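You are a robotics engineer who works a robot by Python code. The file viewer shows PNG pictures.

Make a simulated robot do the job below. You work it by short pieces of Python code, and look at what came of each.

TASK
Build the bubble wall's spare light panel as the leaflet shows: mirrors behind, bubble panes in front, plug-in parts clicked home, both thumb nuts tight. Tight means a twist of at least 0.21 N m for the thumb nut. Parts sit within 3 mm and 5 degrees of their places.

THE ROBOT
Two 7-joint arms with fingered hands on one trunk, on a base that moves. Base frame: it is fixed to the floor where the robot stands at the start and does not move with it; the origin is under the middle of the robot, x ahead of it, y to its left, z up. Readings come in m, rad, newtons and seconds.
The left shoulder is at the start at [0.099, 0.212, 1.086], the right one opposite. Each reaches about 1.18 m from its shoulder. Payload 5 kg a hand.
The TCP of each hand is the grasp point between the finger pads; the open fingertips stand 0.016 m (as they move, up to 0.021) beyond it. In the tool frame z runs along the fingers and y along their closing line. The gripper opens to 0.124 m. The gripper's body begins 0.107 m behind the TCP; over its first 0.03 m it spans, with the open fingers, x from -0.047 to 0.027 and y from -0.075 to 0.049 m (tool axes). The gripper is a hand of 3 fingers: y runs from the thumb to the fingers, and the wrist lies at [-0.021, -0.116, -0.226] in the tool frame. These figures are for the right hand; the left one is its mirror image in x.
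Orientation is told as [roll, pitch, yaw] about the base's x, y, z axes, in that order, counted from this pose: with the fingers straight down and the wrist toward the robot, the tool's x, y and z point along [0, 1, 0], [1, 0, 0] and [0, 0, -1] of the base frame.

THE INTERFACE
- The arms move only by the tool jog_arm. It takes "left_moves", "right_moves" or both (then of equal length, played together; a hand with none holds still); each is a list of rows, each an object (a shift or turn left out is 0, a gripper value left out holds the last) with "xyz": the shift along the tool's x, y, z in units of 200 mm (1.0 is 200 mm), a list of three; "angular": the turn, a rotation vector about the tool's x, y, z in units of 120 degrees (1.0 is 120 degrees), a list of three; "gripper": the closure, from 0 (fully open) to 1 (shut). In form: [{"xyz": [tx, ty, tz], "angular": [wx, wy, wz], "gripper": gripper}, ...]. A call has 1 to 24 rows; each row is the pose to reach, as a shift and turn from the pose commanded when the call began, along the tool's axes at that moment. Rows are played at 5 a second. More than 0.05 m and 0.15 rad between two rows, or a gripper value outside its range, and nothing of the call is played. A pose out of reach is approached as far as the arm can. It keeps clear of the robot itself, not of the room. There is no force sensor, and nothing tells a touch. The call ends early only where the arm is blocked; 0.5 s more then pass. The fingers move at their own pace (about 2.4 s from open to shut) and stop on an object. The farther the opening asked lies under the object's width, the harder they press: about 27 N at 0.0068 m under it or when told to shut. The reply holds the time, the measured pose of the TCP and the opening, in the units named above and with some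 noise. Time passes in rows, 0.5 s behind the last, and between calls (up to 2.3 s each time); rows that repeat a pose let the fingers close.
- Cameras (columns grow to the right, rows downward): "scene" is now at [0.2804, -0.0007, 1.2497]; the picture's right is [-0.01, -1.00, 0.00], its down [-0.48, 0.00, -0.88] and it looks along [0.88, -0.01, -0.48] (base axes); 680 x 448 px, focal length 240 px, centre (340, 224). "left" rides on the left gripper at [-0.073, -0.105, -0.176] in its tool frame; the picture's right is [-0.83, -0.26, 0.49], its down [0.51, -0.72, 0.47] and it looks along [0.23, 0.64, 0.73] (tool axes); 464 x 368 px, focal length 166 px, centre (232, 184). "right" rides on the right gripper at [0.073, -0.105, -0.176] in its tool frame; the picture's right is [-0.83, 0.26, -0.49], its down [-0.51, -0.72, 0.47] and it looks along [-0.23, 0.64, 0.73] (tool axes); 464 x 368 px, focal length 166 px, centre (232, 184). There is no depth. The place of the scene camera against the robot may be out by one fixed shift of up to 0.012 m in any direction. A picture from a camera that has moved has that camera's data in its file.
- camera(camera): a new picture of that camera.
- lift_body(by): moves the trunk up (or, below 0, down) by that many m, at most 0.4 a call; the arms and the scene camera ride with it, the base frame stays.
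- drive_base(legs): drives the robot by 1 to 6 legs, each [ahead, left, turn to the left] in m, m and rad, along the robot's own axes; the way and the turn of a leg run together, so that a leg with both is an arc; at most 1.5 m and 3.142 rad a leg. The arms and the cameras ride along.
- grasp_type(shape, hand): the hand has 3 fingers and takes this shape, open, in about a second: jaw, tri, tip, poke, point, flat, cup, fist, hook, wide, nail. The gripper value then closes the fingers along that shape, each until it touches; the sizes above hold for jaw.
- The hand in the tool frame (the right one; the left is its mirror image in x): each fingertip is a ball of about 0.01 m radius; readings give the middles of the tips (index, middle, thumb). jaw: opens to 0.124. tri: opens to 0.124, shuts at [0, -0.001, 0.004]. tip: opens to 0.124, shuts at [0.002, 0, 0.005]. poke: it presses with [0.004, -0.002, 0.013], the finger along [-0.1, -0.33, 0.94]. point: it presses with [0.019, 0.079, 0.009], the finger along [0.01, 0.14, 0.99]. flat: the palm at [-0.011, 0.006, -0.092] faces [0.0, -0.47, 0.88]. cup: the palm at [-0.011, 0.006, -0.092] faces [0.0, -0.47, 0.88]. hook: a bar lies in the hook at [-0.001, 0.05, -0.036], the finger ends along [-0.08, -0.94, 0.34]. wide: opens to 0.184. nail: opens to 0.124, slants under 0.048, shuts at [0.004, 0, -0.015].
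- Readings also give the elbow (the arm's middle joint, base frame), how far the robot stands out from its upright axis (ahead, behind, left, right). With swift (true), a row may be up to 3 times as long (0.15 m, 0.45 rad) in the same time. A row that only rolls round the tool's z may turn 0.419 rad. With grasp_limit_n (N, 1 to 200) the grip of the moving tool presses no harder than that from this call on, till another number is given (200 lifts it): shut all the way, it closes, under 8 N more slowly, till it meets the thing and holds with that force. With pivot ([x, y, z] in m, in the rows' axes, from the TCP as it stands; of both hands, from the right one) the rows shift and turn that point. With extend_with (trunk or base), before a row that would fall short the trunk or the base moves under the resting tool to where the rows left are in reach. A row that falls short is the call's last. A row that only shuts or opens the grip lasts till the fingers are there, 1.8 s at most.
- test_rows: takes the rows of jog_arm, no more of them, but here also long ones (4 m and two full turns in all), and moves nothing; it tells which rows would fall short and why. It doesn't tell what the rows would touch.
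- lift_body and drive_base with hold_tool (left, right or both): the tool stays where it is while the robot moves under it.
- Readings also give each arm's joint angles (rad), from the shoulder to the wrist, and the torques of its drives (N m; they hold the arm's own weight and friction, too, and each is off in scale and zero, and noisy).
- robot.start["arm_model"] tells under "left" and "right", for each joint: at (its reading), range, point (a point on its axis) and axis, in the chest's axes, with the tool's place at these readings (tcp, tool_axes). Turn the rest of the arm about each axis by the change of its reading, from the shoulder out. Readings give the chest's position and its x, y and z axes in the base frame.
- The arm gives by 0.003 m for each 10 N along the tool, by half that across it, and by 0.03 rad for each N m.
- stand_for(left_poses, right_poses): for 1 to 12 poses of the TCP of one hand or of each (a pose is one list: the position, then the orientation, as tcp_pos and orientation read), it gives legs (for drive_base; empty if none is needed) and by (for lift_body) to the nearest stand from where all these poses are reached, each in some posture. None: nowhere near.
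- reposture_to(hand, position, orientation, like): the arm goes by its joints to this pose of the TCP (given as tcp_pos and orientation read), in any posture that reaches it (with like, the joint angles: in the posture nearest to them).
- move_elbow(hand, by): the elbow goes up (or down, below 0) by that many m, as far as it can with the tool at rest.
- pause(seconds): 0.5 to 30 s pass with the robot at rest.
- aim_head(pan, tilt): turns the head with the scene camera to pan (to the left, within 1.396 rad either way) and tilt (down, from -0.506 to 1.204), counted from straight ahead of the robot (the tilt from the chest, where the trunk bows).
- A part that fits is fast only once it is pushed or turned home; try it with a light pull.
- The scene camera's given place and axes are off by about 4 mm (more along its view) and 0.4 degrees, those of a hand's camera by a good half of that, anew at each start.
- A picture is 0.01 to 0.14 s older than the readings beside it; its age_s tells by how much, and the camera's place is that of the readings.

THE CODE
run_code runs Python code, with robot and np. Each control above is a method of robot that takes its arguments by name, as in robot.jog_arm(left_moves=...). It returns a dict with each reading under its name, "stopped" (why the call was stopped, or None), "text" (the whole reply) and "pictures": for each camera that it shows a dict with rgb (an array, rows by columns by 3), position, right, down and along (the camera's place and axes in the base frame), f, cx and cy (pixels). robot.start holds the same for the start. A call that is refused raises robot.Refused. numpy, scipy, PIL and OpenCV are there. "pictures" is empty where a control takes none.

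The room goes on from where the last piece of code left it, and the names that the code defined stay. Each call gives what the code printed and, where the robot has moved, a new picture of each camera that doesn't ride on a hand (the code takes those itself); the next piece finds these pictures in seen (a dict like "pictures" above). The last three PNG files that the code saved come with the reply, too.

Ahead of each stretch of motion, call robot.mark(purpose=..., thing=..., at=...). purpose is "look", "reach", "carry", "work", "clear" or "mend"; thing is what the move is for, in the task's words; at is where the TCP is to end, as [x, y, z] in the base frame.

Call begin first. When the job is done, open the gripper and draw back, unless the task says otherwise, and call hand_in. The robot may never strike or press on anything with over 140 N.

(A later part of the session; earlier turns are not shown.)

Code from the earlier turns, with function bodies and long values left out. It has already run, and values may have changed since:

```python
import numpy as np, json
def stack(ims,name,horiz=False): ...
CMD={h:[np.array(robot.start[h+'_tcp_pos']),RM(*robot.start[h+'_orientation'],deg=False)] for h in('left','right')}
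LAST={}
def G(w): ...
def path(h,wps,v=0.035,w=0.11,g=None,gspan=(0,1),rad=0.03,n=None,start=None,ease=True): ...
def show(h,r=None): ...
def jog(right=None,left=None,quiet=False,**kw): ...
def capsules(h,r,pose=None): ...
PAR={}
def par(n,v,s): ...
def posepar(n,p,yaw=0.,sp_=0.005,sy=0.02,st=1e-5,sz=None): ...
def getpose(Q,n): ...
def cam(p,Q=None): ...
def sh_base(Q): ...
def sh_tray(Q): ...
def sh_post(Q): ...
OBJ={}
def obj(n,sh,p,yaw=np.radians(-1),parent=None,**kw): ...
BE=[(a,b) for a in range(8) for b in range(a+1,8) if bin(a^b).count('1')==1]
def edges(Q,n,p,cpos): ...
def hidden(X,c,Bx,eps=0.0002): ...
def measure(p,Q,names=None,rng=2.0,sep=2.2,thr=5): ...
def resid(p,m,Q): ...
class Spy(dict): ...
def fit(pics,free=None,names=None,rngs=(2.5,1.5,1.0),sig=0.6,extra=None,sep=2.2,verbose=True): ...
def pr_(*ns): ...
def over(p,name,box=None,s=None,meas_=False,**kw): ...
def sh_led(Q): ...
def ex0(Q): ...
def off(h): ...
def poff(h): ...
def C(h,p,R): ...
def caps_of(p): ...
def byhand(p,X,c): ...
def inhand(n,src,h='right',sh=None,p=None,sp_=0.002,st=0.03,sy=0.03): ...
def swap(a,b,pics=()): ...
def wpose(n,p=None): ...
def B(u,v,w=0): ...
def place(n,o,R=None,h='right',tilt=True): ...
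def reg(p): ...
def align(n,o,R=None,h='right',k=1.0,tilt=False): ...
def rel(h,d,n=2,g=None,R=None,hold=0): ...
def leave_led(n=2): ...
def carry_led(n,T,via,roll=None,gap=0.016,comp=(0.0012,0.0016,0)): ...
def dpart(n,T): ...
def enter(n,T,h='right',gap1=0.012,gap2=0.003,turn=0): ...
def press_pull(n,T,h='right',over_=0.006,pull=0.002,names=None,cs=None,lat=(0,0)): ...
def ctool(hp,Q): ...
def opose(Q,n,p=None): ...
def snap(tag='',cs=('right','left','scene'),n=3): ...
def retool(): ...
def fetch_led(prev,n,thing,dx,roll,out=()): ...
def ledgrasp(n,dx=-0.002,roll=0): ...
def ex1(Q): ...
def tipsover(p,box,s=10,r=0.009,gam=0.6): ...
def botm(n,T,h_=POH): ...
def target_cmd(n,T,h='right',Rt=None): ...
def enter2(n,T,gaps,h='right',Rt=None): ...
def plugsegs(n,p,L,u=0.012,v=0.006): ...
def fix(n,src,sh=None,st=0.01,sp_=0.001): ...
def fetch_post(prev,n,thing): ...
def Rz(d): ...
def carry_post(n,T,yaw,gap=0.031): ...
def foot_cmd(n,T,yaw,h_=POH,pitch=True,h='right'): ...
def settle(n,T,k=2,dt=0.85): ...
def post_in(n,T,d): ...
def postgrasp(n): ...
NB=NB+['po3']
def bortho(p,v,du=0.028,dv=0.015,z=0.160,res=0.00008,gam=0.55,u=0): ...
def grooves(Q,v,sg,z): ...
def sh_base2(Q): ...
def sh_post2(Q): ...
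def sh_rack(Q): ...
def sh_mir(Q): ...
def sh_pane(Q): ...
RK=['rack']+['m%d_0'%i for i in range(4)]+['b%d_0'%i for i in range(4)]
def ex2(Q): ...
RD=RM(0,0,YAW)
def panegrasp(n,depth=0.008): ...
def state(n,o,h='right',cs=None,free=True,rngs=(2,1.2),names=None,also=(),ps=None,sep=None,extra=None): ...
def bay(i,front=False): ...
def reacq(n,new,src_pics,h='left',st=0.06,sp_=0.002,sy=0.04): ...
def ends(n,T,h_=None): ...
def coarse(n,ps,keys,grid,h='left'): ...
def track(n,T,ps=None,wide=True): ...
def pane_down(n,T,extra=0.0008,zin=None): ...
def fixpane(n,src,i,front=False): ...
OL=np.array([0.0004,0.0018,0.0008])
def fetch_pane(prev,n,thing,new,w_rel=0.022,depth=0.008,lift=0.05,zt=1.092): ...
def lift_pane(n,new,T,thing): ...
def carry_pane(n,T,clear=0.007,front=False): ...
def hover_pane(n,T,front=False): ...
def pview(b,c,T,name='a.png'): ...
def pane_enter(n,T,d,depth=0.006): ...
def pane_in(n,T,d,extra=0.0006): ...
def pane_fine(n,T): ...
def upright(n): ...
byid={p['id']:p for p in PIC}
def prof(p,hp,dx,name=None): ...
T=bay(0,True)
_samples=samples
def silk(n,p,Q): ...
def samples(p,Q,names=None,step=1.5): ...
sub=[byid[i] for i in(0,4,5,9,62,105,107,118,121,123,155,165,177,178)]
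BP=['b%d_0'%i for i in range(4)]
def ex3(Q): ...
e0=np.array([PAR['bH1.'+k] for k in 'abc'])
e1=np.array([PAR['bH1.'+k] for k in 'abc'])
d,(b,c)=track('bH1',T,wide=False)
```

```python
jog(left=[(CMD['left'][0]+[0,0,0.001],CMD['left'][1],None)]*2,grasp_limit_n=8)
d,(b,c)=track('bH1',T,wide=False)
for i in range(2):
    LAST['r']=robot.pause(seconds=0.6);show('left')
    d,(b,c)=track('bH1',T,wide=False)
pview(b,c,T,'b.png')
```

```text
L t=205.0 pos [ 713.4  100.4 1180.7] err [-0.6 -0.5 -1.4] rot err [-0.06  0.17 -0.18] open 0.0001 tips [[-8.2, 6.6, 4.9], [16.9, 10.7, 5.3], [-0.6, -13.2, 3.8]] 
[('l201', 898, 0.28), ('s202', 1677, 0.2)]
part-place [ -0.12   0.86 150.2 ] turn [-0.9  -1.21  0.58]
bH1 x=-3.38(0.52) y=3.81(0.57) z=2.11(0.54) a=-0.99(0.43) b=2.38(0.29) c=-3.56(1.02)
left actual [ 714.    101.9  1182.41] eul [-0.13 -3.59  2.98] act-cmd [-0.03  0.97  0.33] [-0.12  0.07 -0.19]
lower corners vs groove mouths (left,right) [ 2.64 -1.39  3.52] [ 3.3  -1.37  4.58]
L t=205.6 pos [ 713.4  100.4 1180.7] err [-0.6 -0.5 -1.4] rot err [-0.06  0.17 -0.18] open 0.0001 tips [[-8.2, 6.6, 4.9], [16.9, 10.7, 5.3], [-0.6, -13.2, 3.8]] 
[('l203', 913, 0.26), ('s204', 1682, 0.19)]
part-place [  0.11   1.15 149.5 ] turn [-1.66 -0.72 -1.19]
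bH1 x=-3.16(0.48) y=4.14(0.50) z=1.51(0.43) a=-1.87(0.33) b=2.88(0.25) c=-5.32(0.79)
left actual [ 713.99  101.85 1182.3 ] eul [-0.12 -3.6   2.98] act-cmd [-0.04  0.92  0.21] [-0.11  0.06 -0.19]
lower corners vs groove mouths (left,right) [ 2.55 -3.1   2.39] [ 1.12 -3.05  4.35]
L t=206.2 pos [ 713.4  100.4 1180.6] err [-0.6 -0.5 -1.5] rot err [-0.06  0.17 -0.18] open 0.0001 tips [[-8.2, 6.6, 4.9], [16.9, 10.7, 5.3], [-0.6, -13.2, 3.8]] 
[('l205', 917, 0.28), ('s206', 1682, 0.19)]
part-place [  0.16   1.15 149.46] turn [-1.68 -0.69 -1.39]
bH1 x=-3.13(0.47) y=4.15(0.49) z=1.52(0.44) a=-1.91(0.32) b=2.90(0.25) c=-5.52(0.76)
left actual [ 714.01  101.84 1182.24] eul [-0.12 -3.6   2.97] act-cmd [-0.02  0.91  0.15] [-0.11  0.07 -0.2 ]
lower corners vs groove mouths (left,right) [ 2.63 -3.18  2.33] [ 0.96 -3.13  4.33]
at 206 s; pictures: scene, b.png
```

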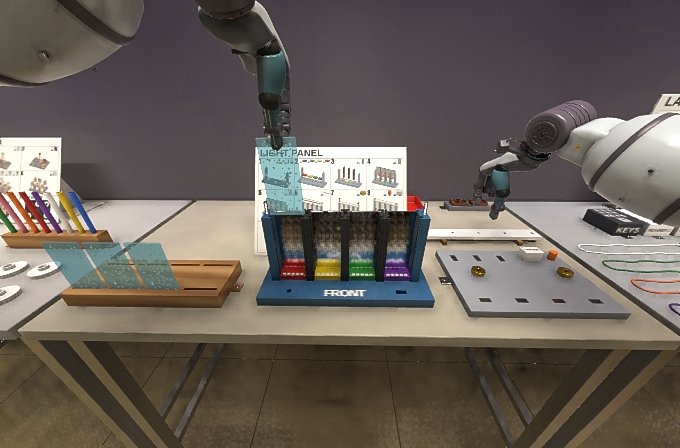

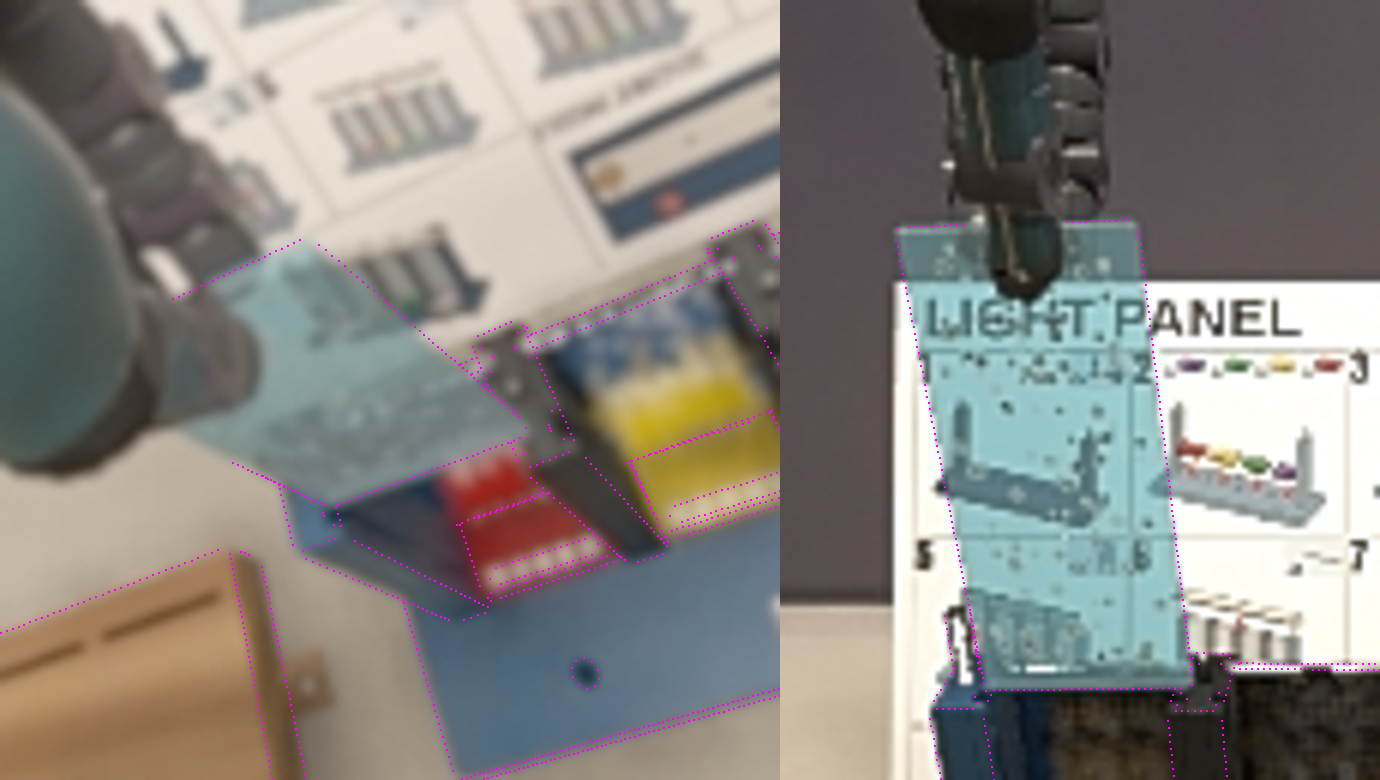

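```python
d,(b,c)=pane_fine('bH1',T);pview(b,c,T,'b.png')
if np.hypot(*d[:2])<0.0016 and upright('bH1'):
    l0=off('left')[0][2]
    d2,(b,c)=pane_enter('bH1',T,d);print(off('left')[0][2]-l0);pview(b,c,T,'a.png')
```

```text
L t=207.1 pos [ 713.8  100.5 1181. ] err [-0.1  0.6 -0.7] rot err [-0.25  0.04 -0.22] open 0.0001 tips [[-8.2, 6.6, 4.9], [16.9, 10.7, 5.3], [-0.6, -13.2, 3.8]] 
[('l207', 899, 0.29), ('s208', 1681, 0.19)]
part-place [  0.7    1.14 149.99] turn [-0.21 -0.23 -0.38]
bH1 x=-3.00(0.47) y=4.11(0.48) z=1.34(0.43) a=-1.97(0.31) b=2.78(0.24) c=-6.02(0.73)
left actual [ 714.52  101.97 1182.81] eul [ 1.44 -3.17  4.4 ] act-cmd [0.58 2.06 1.14] [-0.3  -0.04 -0.07]
lower corners vs groove mouths (left,right) [1.5  0.61 3.67] [1.05 0.61 3.91]
L t=208.3 pos [ 713.2   99.4 1170.9] err [ 0.5  0.1 -1. ] rot err [-0.25  0.04 -0.22] open 0.0001 tips [[-8.2, 6.6, 4.9], [16.9, 10.7, 5.3], [-0.6, -13.2, 3.8]] 
[('l209', 927, 0.31), ('s210', 1653, 0.19)]
part-place [ -0.3   -0.28 140.21] turn [ 0.03 -0.1   0.62]
bH1 x=-3.11(0.50) y=3.87(0.53) z=1.84(0.45) a=-1.63(0.40) b=2.91(0.26) c=-4.99(0.92)
left actual [ 713.6   100.83 1172.54] eul [ 1.39 -3.14  4.36] act-cmd [0.95 1.5  0.66] [-0.35 -0.01 -0.11]
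lower corners vs groove mouths (left,right) [-0.41 -0.22 -5.97] [ 0.32 -0.21 -6.  ]
-0.000480547711570134
at 208 s; pictures: scene, b.png, a.png
```

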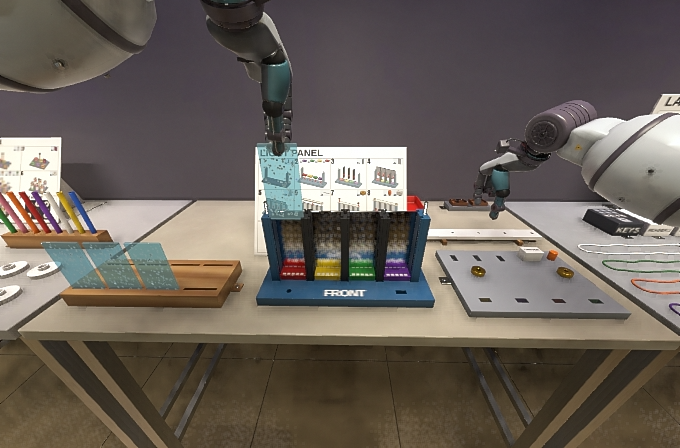

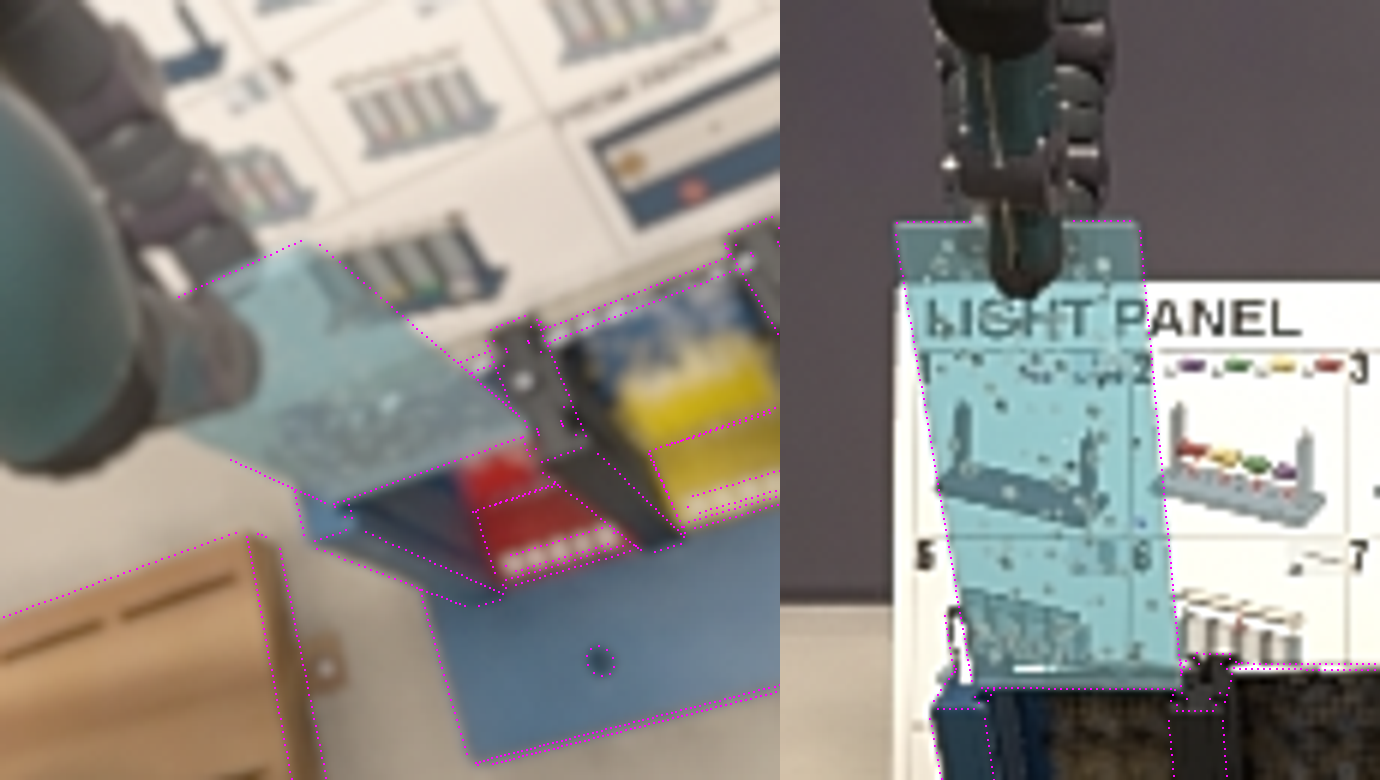

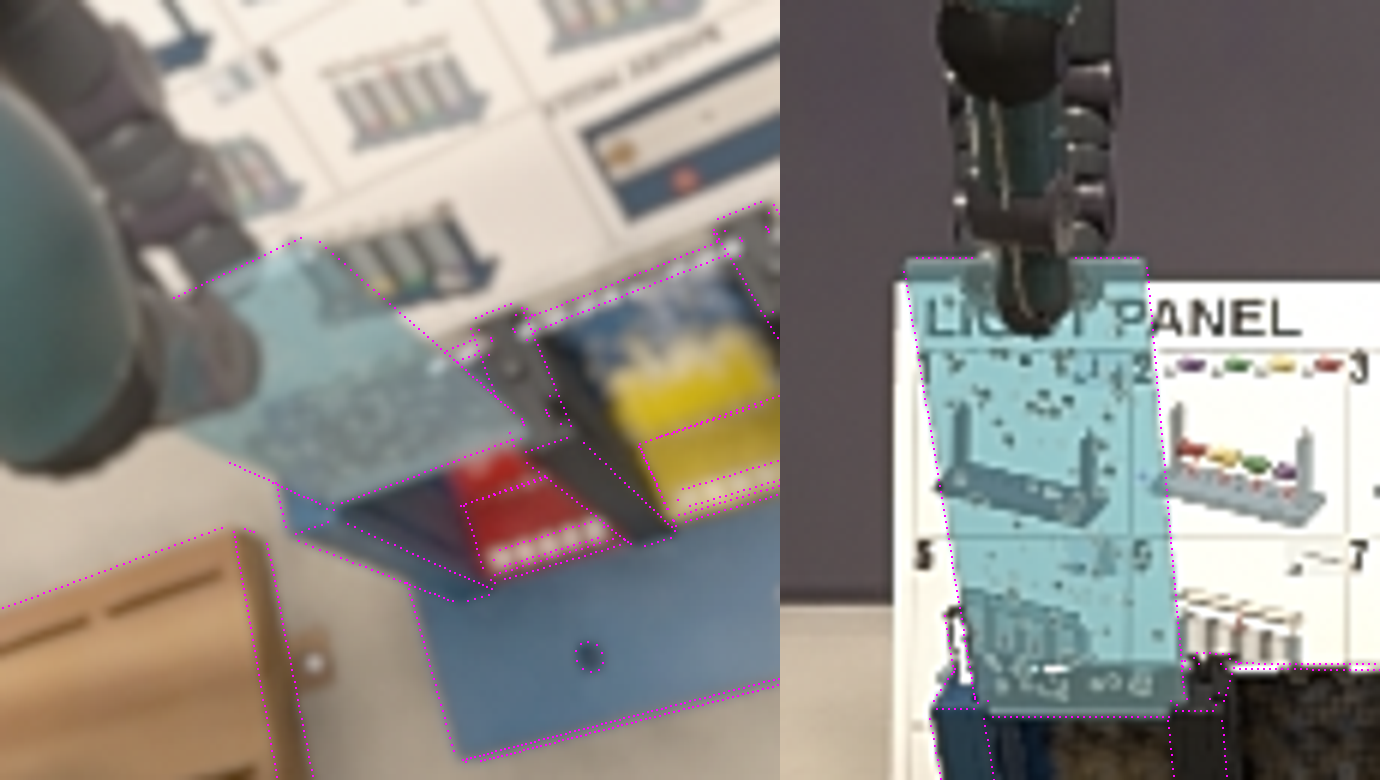

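```python
l0=off('left')[0][2]
d3,(b,c)=pane_down('bH1',T,extra=0.0,zin=0.0017);print('lag change %.2f'%((off('left')[0][2]-l0)*1000))
stack([over(b,None,(190,160,330,300),6,gam=0.7),over(c,None,(240,150,350,290),6)],'a.png',True)
```

```text
L t=210.5 pos [ 711.4   99.7 1035.3] err [-1.5  0.2  3.5] rot err [-0.27 -0.48 -0.23] open 0.0001 tips [[-8.2, 6.6, 4.9], [14.5, 10.3, 4.7], [-0.6, -13.2, 3.8]] 
[('l211', 1394, 0.31), ('s212', 1578, 0.2)]
part-place [-1.38 -0.35  4.64] turn [ 2.89 -0.95  3.66]
bH1 x=-3.44(0.63) y=3.86(1.08) z=2.05(0.66) a=1.31(0.60) b=2.64(0.40) c=-1.97(1.33)
left actual [ 712.88  100.84 1036.81] eul [ 1.46 -3.63  4.39] act-cmd [0.02 1.32 5.  ] [-0.23 -0.5  -0.08]
lower corners vs groove mouths (left,right) [  -1.65    6.99 -139.64] [   2.74    7.22 -143.07]
lag change 4.34
at 210 s; pictures: scene, a.png
```

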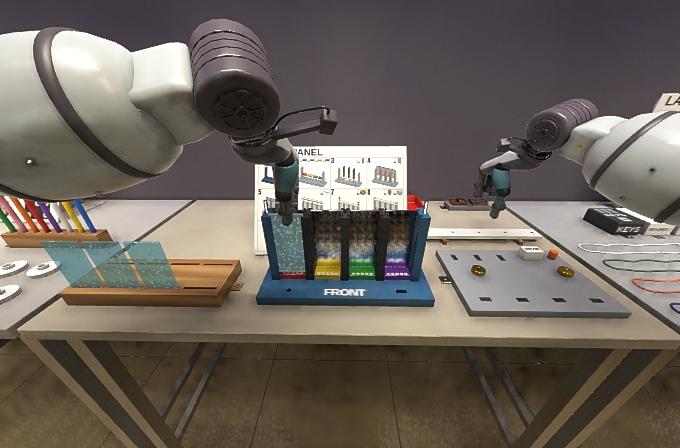

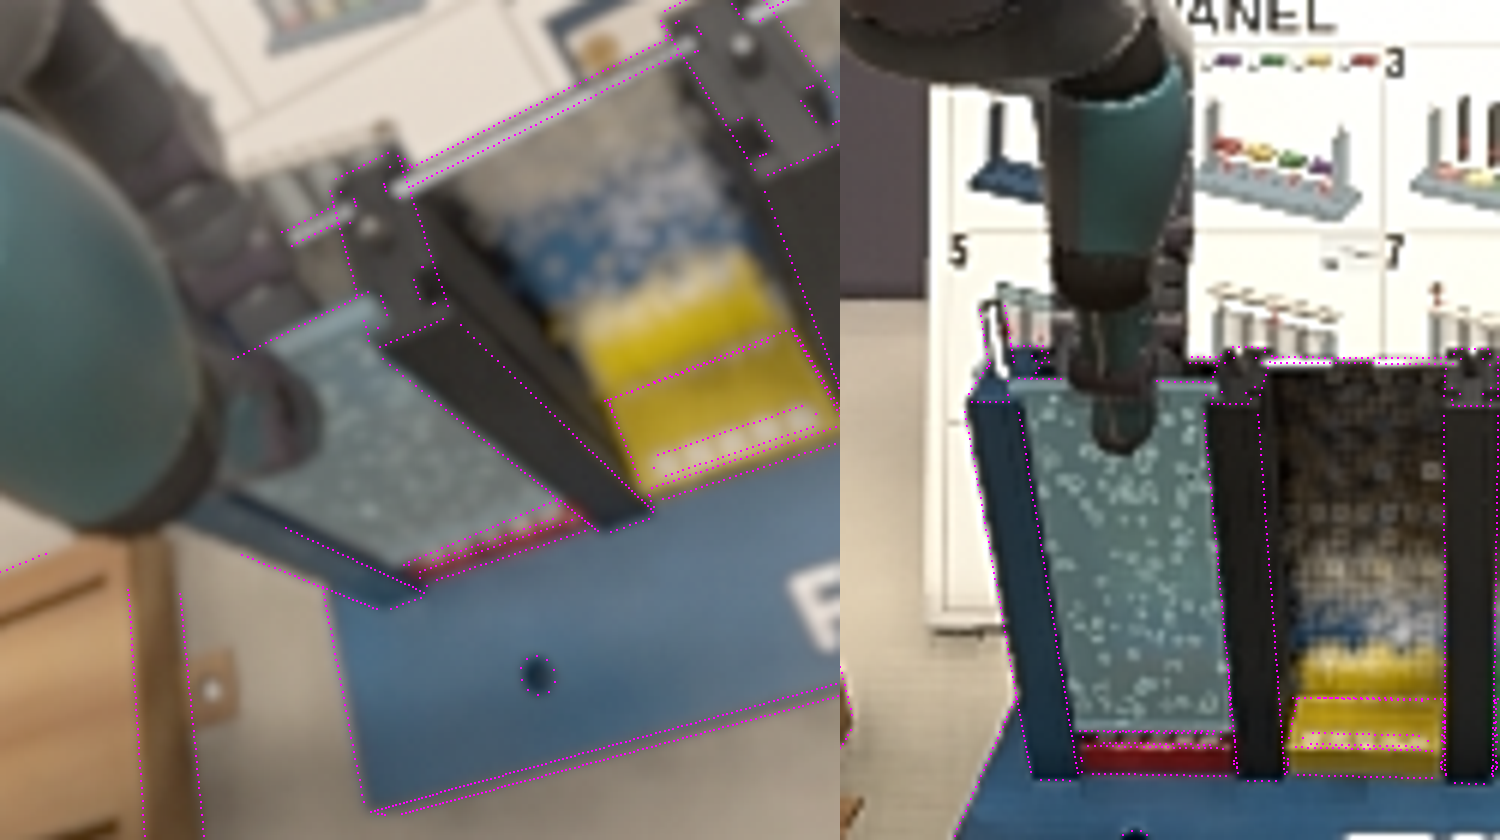

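```python
robot.mark(purpose='clear',thing='first bubble pane',at=(CMD['left'][0]+[0,0,0.05]).tolist())
p0=CMD['left'][0]+[0,0,0.0045];R0_=CMD['left'][1]
jog(left=[(p0,R0_,None),(p0+[-0.001,0,0.0005],R0_,G(0.007)),(p0+[-0.0015,0,0.003],R0_,G(0.009)),(p0+[-0.0015,0,0.02],R0_,G(0.012))])
fixpane('b1','bH1',0,True)
b,c=snap('b1 in',('left','scene'))
keep={k:PAR[k] for k in PAR if k.startswith('base.')}
fit([b,c],free=['base','b1','pic%d'%b['id'],'pic%d'%c['id']],names=NB+RK+['tray','b1'],rngs=(2.5,1.6,1.2),sep=1.5);pr_('base','b1','pic%d'%b['id'],'pic%d'%c['id']);print(keep)
PAR.update(keep)
fit([b,c],free=['pic%d'%b['id'],'pic%d'%c['id']],names=NB+RK+['tray'],rngs=(1.6,1.2),sep=1.5);retool()
stack([over(b,None,(170,160,330,320),5,gam=0.7),over(c,None,(220,170,350,310),6)],'a.png',True)
```

```text
L t=211.7 pos [ 710.7   99.3 1057.5] err [-0.7 -0.2  1.2] rot err [-0.31  0.09 -0.23] open 0.0141 tips [[-9.5, 14.2, 5.4], [15.2, 16.1, 3.3], [0.8, -18.3, 3.3]] 
[('l213', 1331, 0.33), ('s214', 2026, 0.19)]
base x=721.31(0.27) y=-12.90(0.17) z=875.29(0.24) c=-1.20(0.05)
b1 x=-13.59(0.58) y=117.15(1.00) z=158.84(0.58) a=-0.03(0.54) b=-0.06(0.56) c=-0.06(0.98)
pic213 0=0.09(0.27) 1=-0.02(0.28) 2=-0.48(0.30) 3=-0.19(0.73) 4=-0.38(0.67) 5=-1.33(0.58)
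pic214 0=-0.02(0.20) 1=-0.01(0.18) 2=-0.08(0.16) 3=-0.09(0.35) 4=0.03(0.26) 5=0.12(0.26)
{'base.x': np.float64(0.7214889799786507), 'base.y': np.float64(-0.012919037753208308), 'base.z': np.float64(0.8752931857360365), 'base.a': 0.0, 'base.b': 0.0, 'base.c': np.float64(-0.02029704913984625)}
[('l213', 1321, 0.34), ('s214', 2008, 0.19)]
at 212 s; pictures: scene, a.png
```

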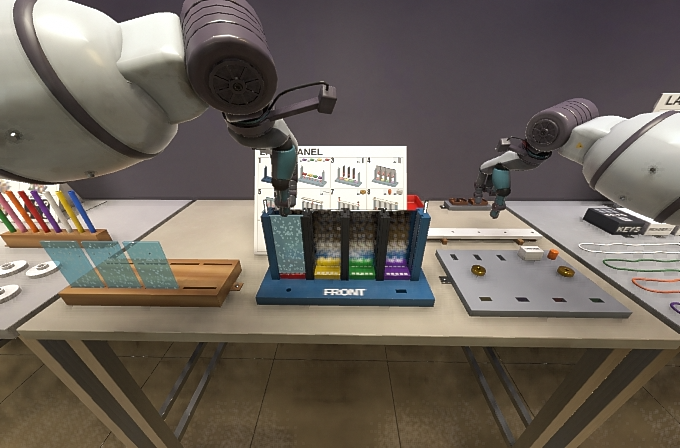

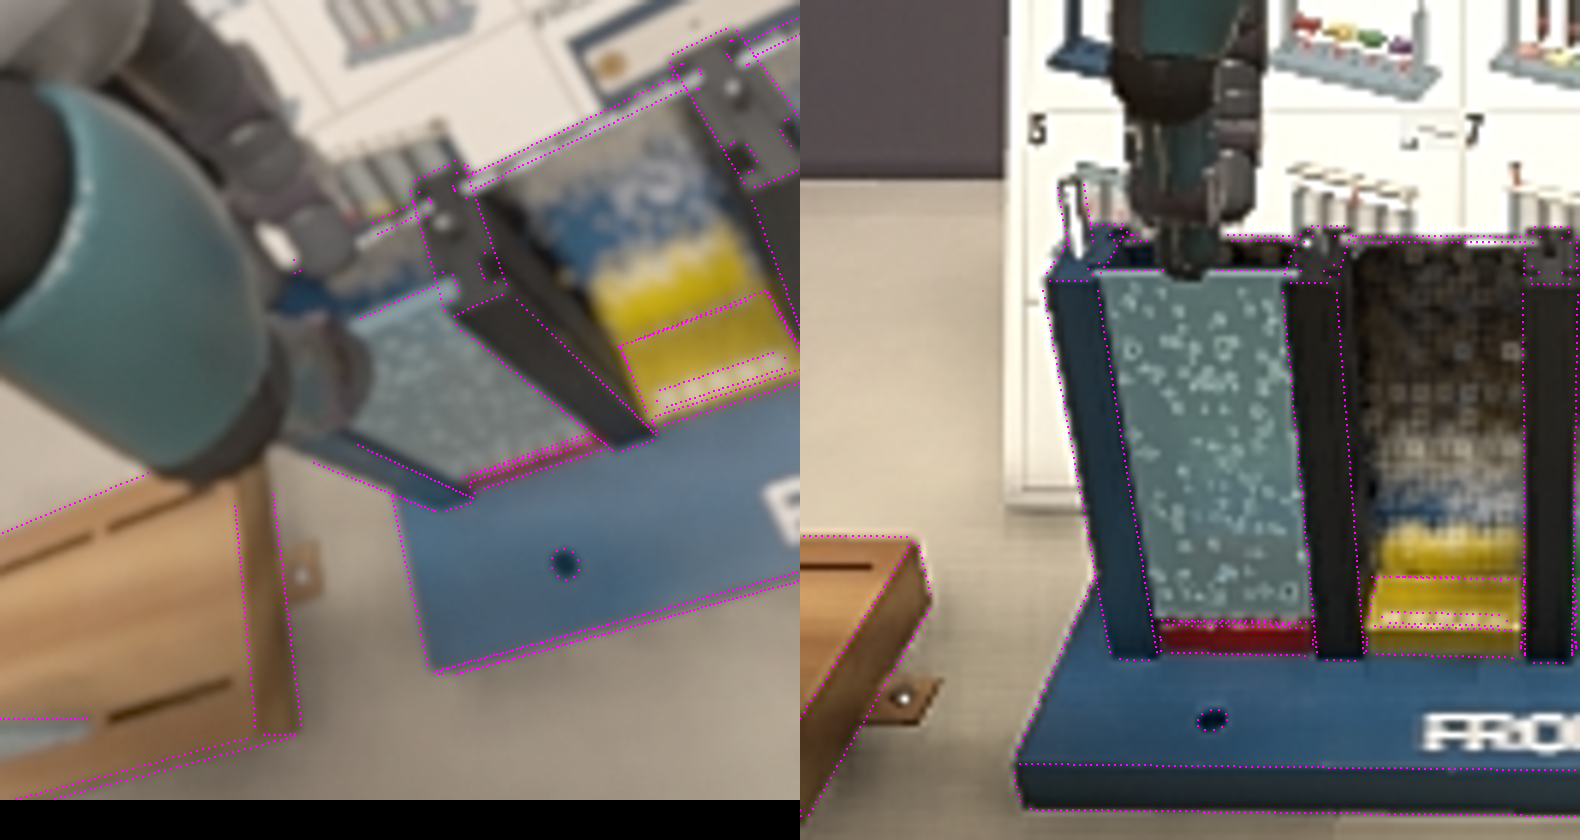

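```python
def fetch_bubble(n,thing,new,zt=1.092):
    gp=panegrasp(n,0.003)+[0.0016,0,-0.0005]-OL
    p0,R0_=CMD['left']
    full=path('left',[(np.r_[p0[:2],zt],R0_,0.025),(np.r_[gp[:2],zt],RD,0.045),(gp,RD)],g=(G(0.012),G(0.024)),gspan=(0.1,0.6),v=0.04)
    robot.mark(purpose='reach',thing=thing,at=(gp+OL).tolist())
    jog(left=full+[(gp,RD,G(0.018)),(gp,RD,1.0)])
    b,c=snap(n,('left','scene'))
    inhand(new,n,h='left',st=0.06,sy=0.04,sp_=0.0012);swap(n,new,[b,c]);par(new+'.x',-0.0025,0.001)
    state(new,getpose(PAR,n)[0],'left',names=[new]+NB+RK,ps=[b,c])
    return b,c
def lift_pane(n,new,T,thing):
    robot.mark(purpose='carry',thing=thing,at=place(n,T,h='left')[0].tolist())
    p0,R0_=CMD['left'];jog(left=[(p0+[0,0,z],R0_,None) for z in(0.006,0.016,0.035,0.06,0.085,0.10)])
    ps=snap(new,('left','scene'));reacq(n,new,ps,sp_=0.001,sy=0.06);par(new+'.x',-0.0025,0.001);PAR[new+'.b']=0.04;PAR[new+'.a']=0;PAR[new+'.c']=-0.02
    print('coarse',coarse(new,ps,['a','b'],[np.radians(np.arange(-3,3.1,0.75)),np.radians(np.arange(-3,3.1,0.75))]))
    return state(new,T,'left',names=[new]+NB+RK,ps=ps,rngs=(2.5,1.6,1.2))
b,c=fetch_bubble('b1_0','second bubble pane','bH2')
T=bay(1,True)
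if LAST['r']['left_opening']<0.008:
    b,c=lift_pane('bH2','bH3',T,'second bubble pane')
    stack([over(b,None,(180,170,340,310),5,gam=0.8),over(c,None,(70,130,230,290),5)],'b.png',True)
```

```text
L t=216.2 pos [667.1 368.7 997.6] err [-2.9  0.3  1.2] rot err [-0.17  0.    0.3 ] open 0.0045 tips [[-8.4, 8.7, 5.1], [14.4, 9.1, 4.9], [0.5, -14.2, 2.8]] 
[('l215', 1175, 0.18), ('s216', 1526, 0.19)]
part-place [-3.45  0.22 -0.22] turn [ 0.81 -2.26  0.13]
bH2 x=-3.33(0.55) y=3.27(0.68) z=1.78(0.72) a=0.96(0.82) b=-2.25(0.94) c=-0.15(0.66)
left actual [667.79 370.7  998.71] eul [-0.16 -0.01 -0.88] act-cmd [-2.16  2.26  2.31] [-0.16 -0.    0.28]
L t=217.9 pos [ 667.7  369.9 1096.4] err [-2.3  1.5  0. ] rot err [-0.17  0.    0.3 ] open 0.0035 tips [[-8.1, 8.5, 4.1], [16.7, 8.3, 4.5], [-0.1, -13.1, 2.3]] 
coarse (np.float64(108.87333604569524), (np.float64(0.0), np.float64(0.039269908169872414)))
[('l217', 1035, 0.22), ('s218', 1568, 0.21)]
part-place [-49.25 346.89  65.32] turn [-0.13  4.58  2.07]
bH3 x=-2.61(0.49) y=3.30(0.54) z=1.97(0.53) a=0.00(0.42) b=4.63(0.28) c=1.75(0.74)
left actual [ 669.17  370.87 1097.46] eul [-0.13 -0.05 -0.83] act-cmd [-0.78  2.43  1.06] [-0.13 -0.05  0.33]
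at 218 s; pictures: scene, b.png
```

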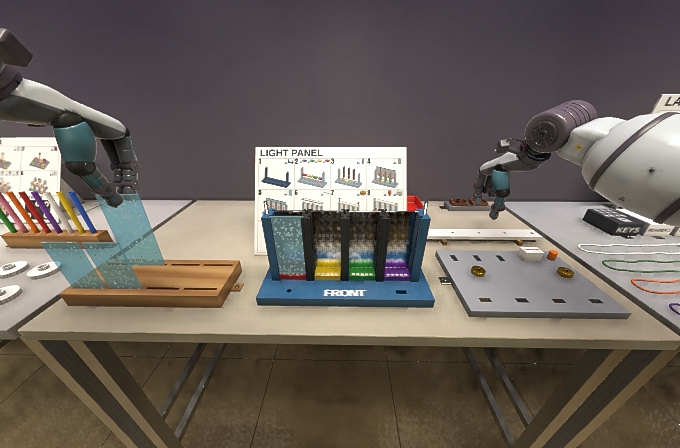

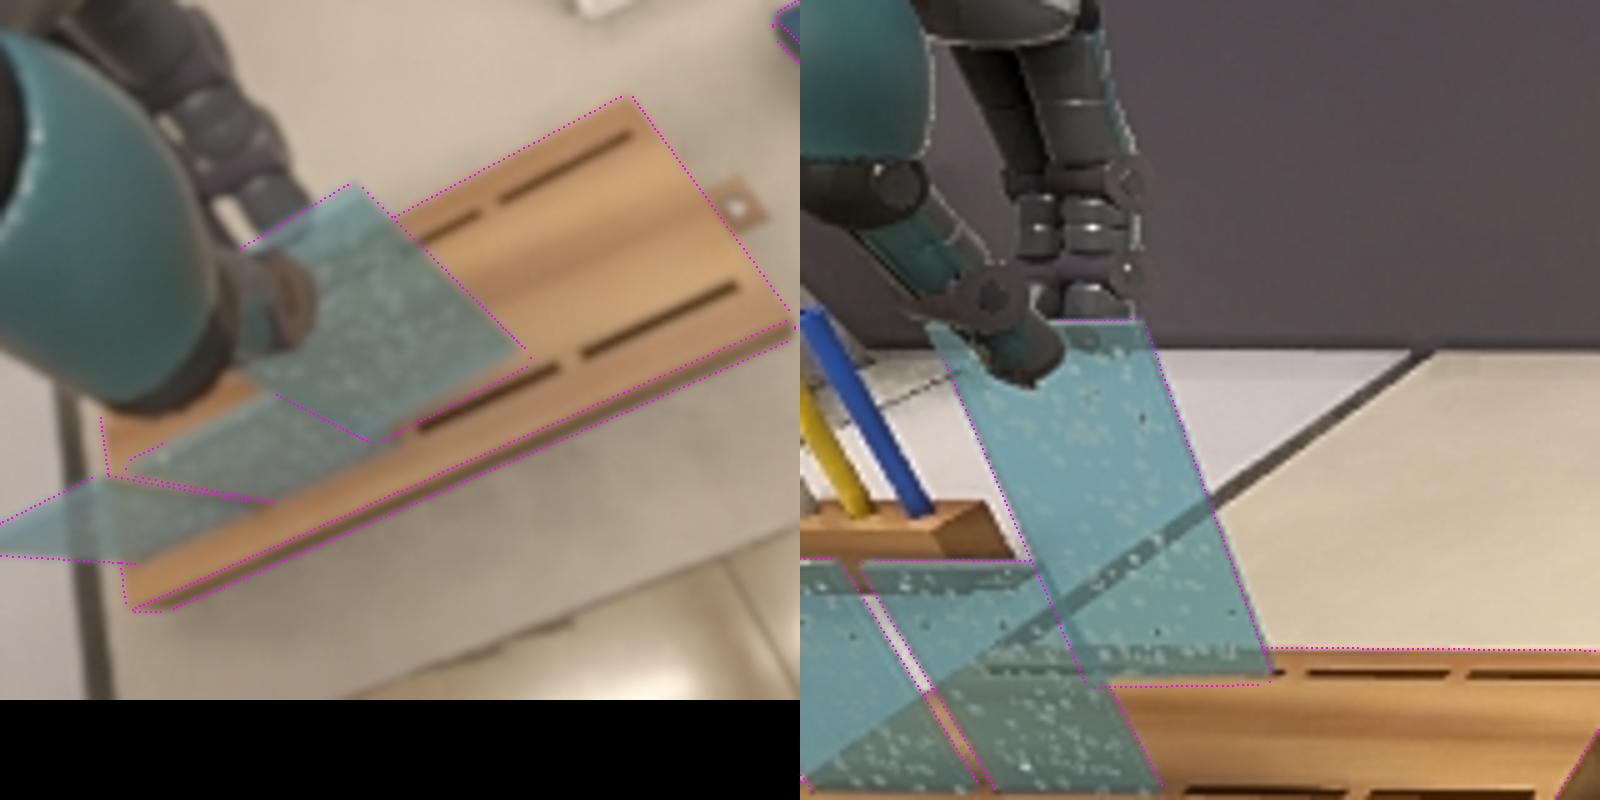

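```python
import inspect
print(T, bay(1,True), CMD['left'][0])
```

```text
[0.7088 0.0264 1.0341] [0.7088 0.0264 1.0341] [0.67   0.3684 1.0964]
at 218 s; pictures: none, as the robot has not moved
```

```python
robot.mark(purpose='carry',thing='bubble pane',at=place('bH3',T,h='left')[0].tolist())
d,(b,c)=hover_pane('bH3',T,front=True);print(d,upright('bH3'));pview(b,c,T)
```

```text
L t=221.2 pos [ 709.    23.5 1182.8] err [-1.5  1.8 -1.5] rot err [0.04 0.21 0.17] open 0.0035 tips [[-8.1, 8.5, 4.1], [15.8, 8.2, 3.8], [-0.1, -13.1, 2.3]] 
coarse (np.float64(160.9144011919856), (np.float64(0.013089969389957472), np.float64(-0.017453292519943295)))
[('l219', 950, 0.3), ('s220', 1626, 0.21)]
part-place [ -1.77   0.67 153.89] turn [ 0.9  -1.23  0.72]
bH3 x=-3.02(0.52) y=3.32(0.39) z=2.40(0.47) a=0.90(0.29) b=3.28(0.34) c=2.32(1.08)
left actual [ 710.11   23.64 1185.81] eul [ 0.18 -4.5  -2.77] act-cmd [-0.4   1.97  1.48] [0.05 0.12 0.15]
lower corners vs groove mouths (left,right) [0.87 2.99 8.28] [1.75 3.   7.21]
[0.0013 0.003  0.0077] False
at 221 s; pictures: scene, a.png
```

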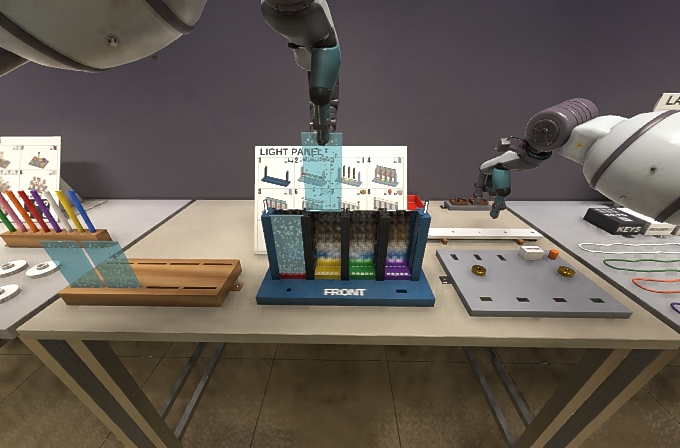

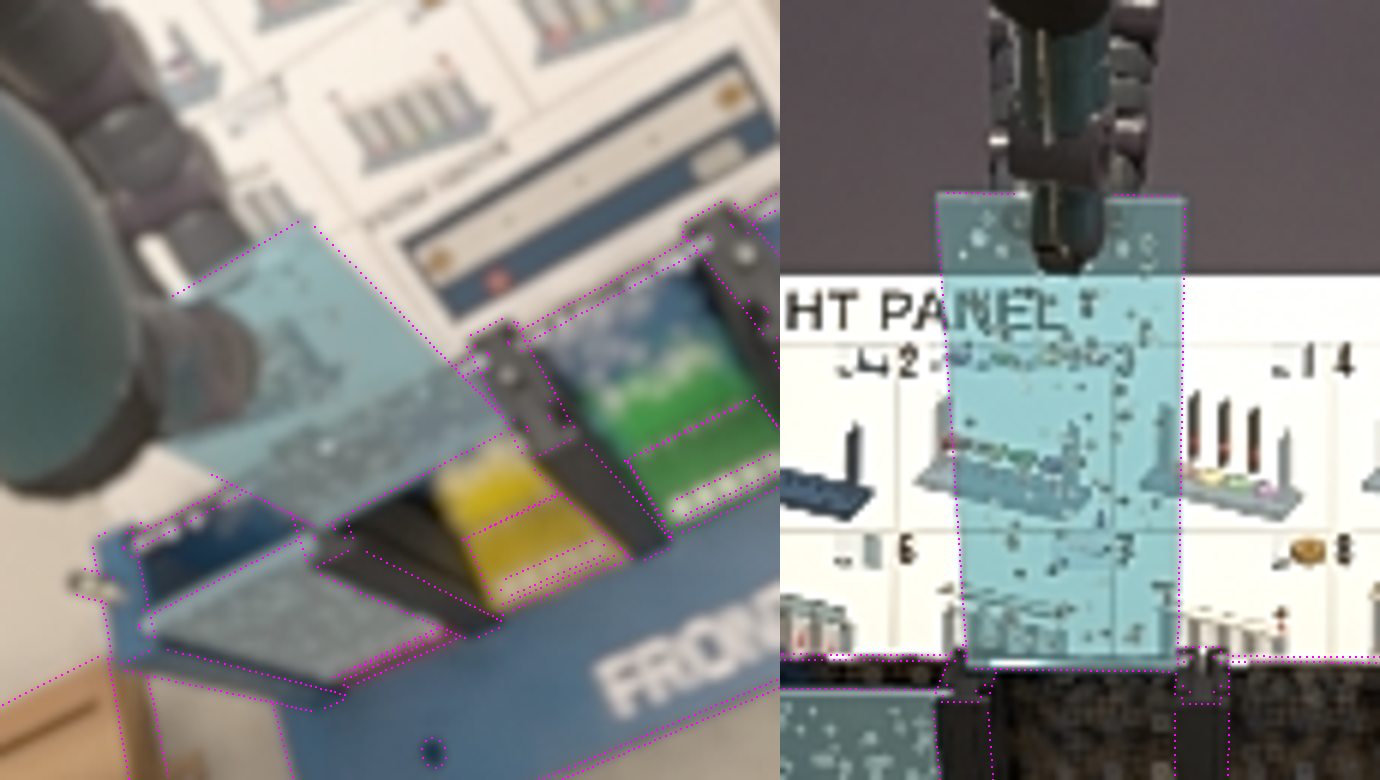

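```python
d,(b,c)=pane_fine('bH3',T);print(d,upright('bH3'));pview(b,c,T)
```

```text
L t=221.9 pos [ 712.6   20.9 1180.1] err [0.4 0.  0.5] rot err [-0.05 -0.11  0.37] open 0.0035 tips [[-8.1, 8.5, 4.1], [15.8, 8.2, 3.8], [-0.1, -13.1, 2.3]] 
[('l221', 838, 0.27), ('s222', 1612, 0.2)]
part-place [  0.38  -0.61 149.21] turn [-0.05 -0.47  0.72]
bH3 x=-3.16(0.49) y=3.32(0.39) z=2.43(0.44) a=1.00(0.27) b=3.01(0.28) c=2.84(0.86)
left actual [ 712.3    22.24 1181.13] eul [-0.88 -3.53 -3.23] act-cmd [0.13 1.35 1.49] [-0.07 -0.09  0.35]
lower corners vs groove mouths (left,right) [ 1.16 -0.73  2.99] [ 2.01 -0.73  3.05]
[ 0.0016 -0.0007  0.003 ] True
at 222 s; pictures: scene, a.png
```

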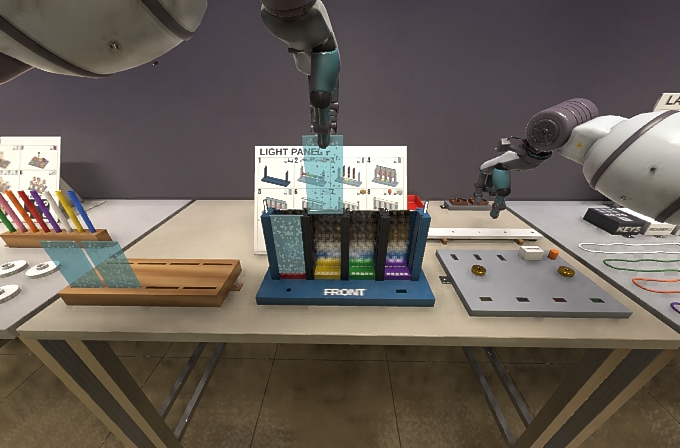

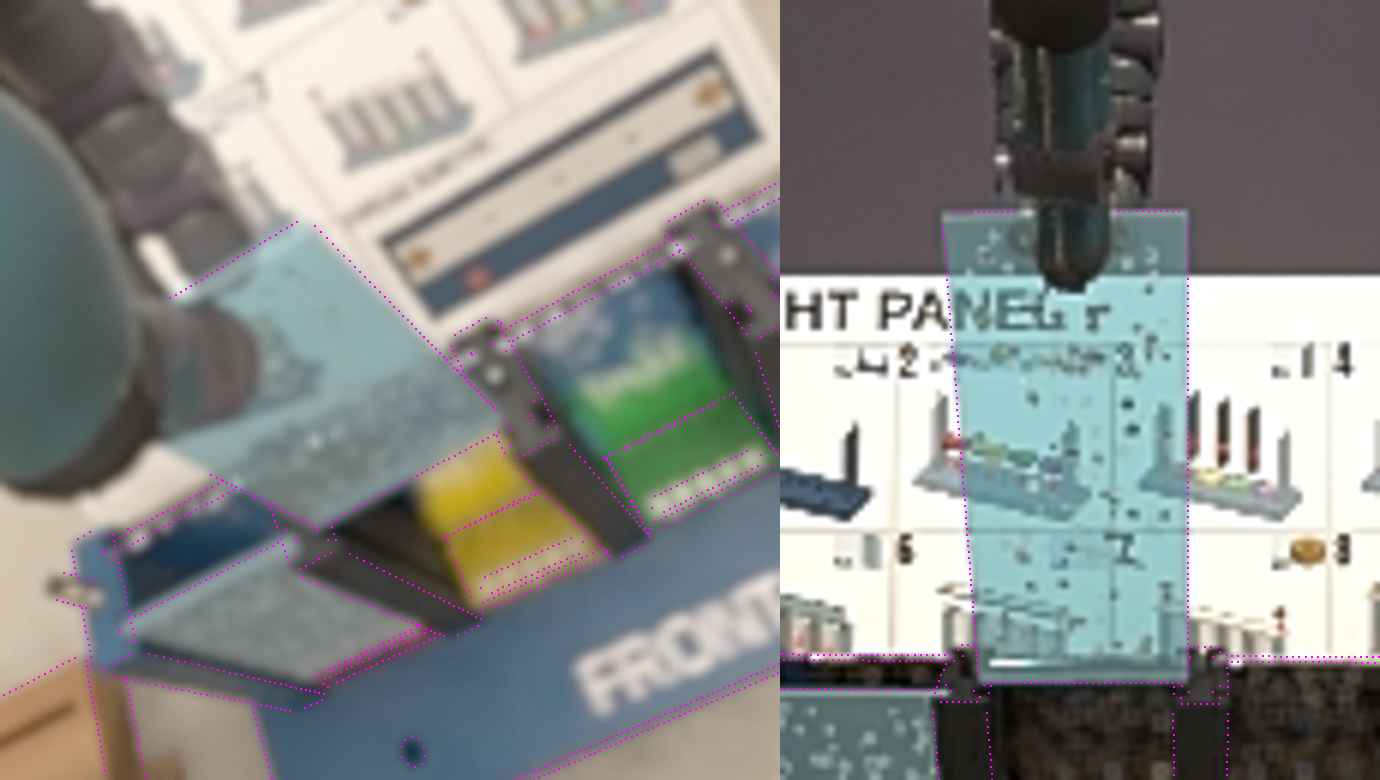

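```python
zin=PAR['bH3.z'];l0=off('left')[0][2]
d2,(b,c)=pane_enter('bH3',T,d);print(d2,'lag change',(off('left')[0][2]-l0)*1000);pview(b,c,T)
```

```text
L t=223.1 pos [ 709.9   21.7 1168.7] err [-0.7  0.1 -1.9] rot err [-0.05 -0.11  0.37] open 0.0035 tips [[-8.1, 8.5, 4.1], [15.8, 8.2, 3.8], [-0.1, -13.1, 2.3]] 
[('l223', 906, 0.29), ('s224', 1607, 0.2)]
part-place [ -1.44  -0.21 139.46] turn [-0.17 -0.51  0.78]
bH3 x=-3.21(0.51) y=3.42(0.40) z=2.65(0.47) a=0.88(0.28) b=2.97(0.28) c=2.87(0.85)
left actual [ 710.54   22.57 1171.16] eul [-0.88 -3.53 -3.19] act-cmd [-0.05  0.92  0.54] [-0.07 -0.09  0.38]
lower corners vs groove mouths (left,right) [-0.61 -0.63 -6.83] [ 0.32 -0.62 -6.63]
[-0.0001 -0.0006 -0.0067] lag change -0.9486446275595029
at 223 s; pictures: scene, a.png
```

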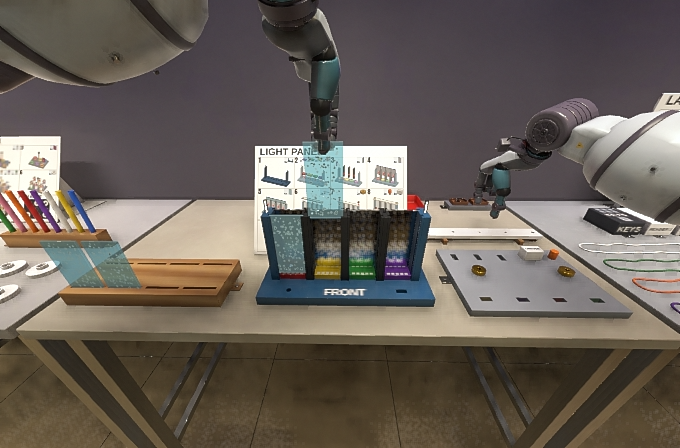

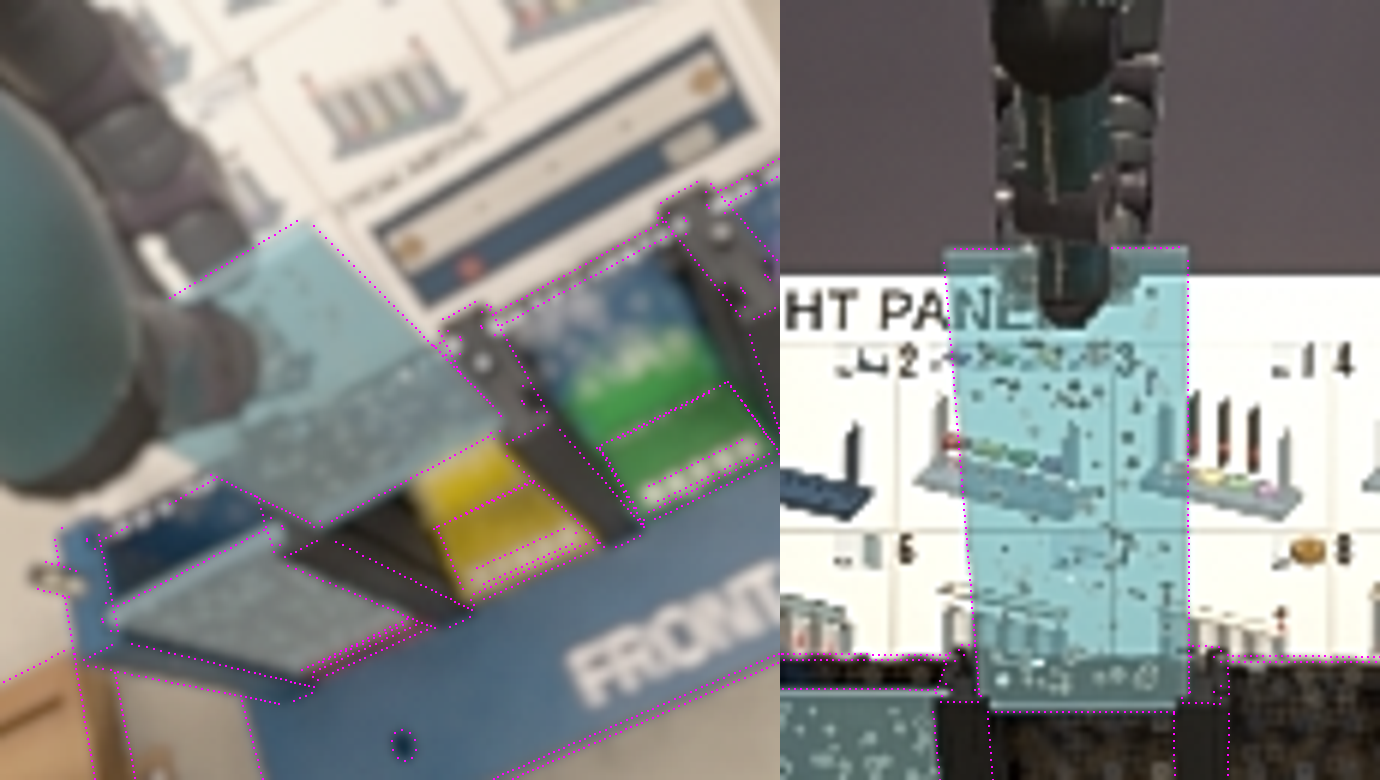

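```python
d3,(b,c)=pane_down('bH3',T,extra=-0.005,zin=zin);print(d3,'lag change',(off('left')[0][2]-l0)*1000);pview(b,c,T)
```

```text
L t=224.9 pos [ 712.5   22.6 1037. ] err [0.9 0.8 0.6] rot err [-0.05 -0.11  0.37] open 0.0035 tips [[-8.2, 8.1, 3.9], [14.8, 6.9, 4.0], [-0.1, -13.1, 2.3]] 
[('l225', 1353, 0.27), ('s226', 1500, 0.21)]
part-place [0.34 0.03 6.52] turn [-1.2   0.13 -1.34]
bH3 x=-2.67(0.58) y=3.37(0.56) z=2.11(0.61) a=-0.24(1.59) b=3.74(0.43) c=0.79(1.69)
left actual [ 711.76   22.86 1038.74] eul [-0.91 -3.63 -3.24] act-cmd [0.16 1.08 2.36] [-0.11 -0.18  0.34]
lower corners vs groove mouths (left,right) [   0.74   -3.01 -140.36] [  -0.85   -2.97 -138.94]
[-0.0001 -0.003  -0.1396] lag change 0.8693550571676756
at 225 s; pictures: scene, a.png
```

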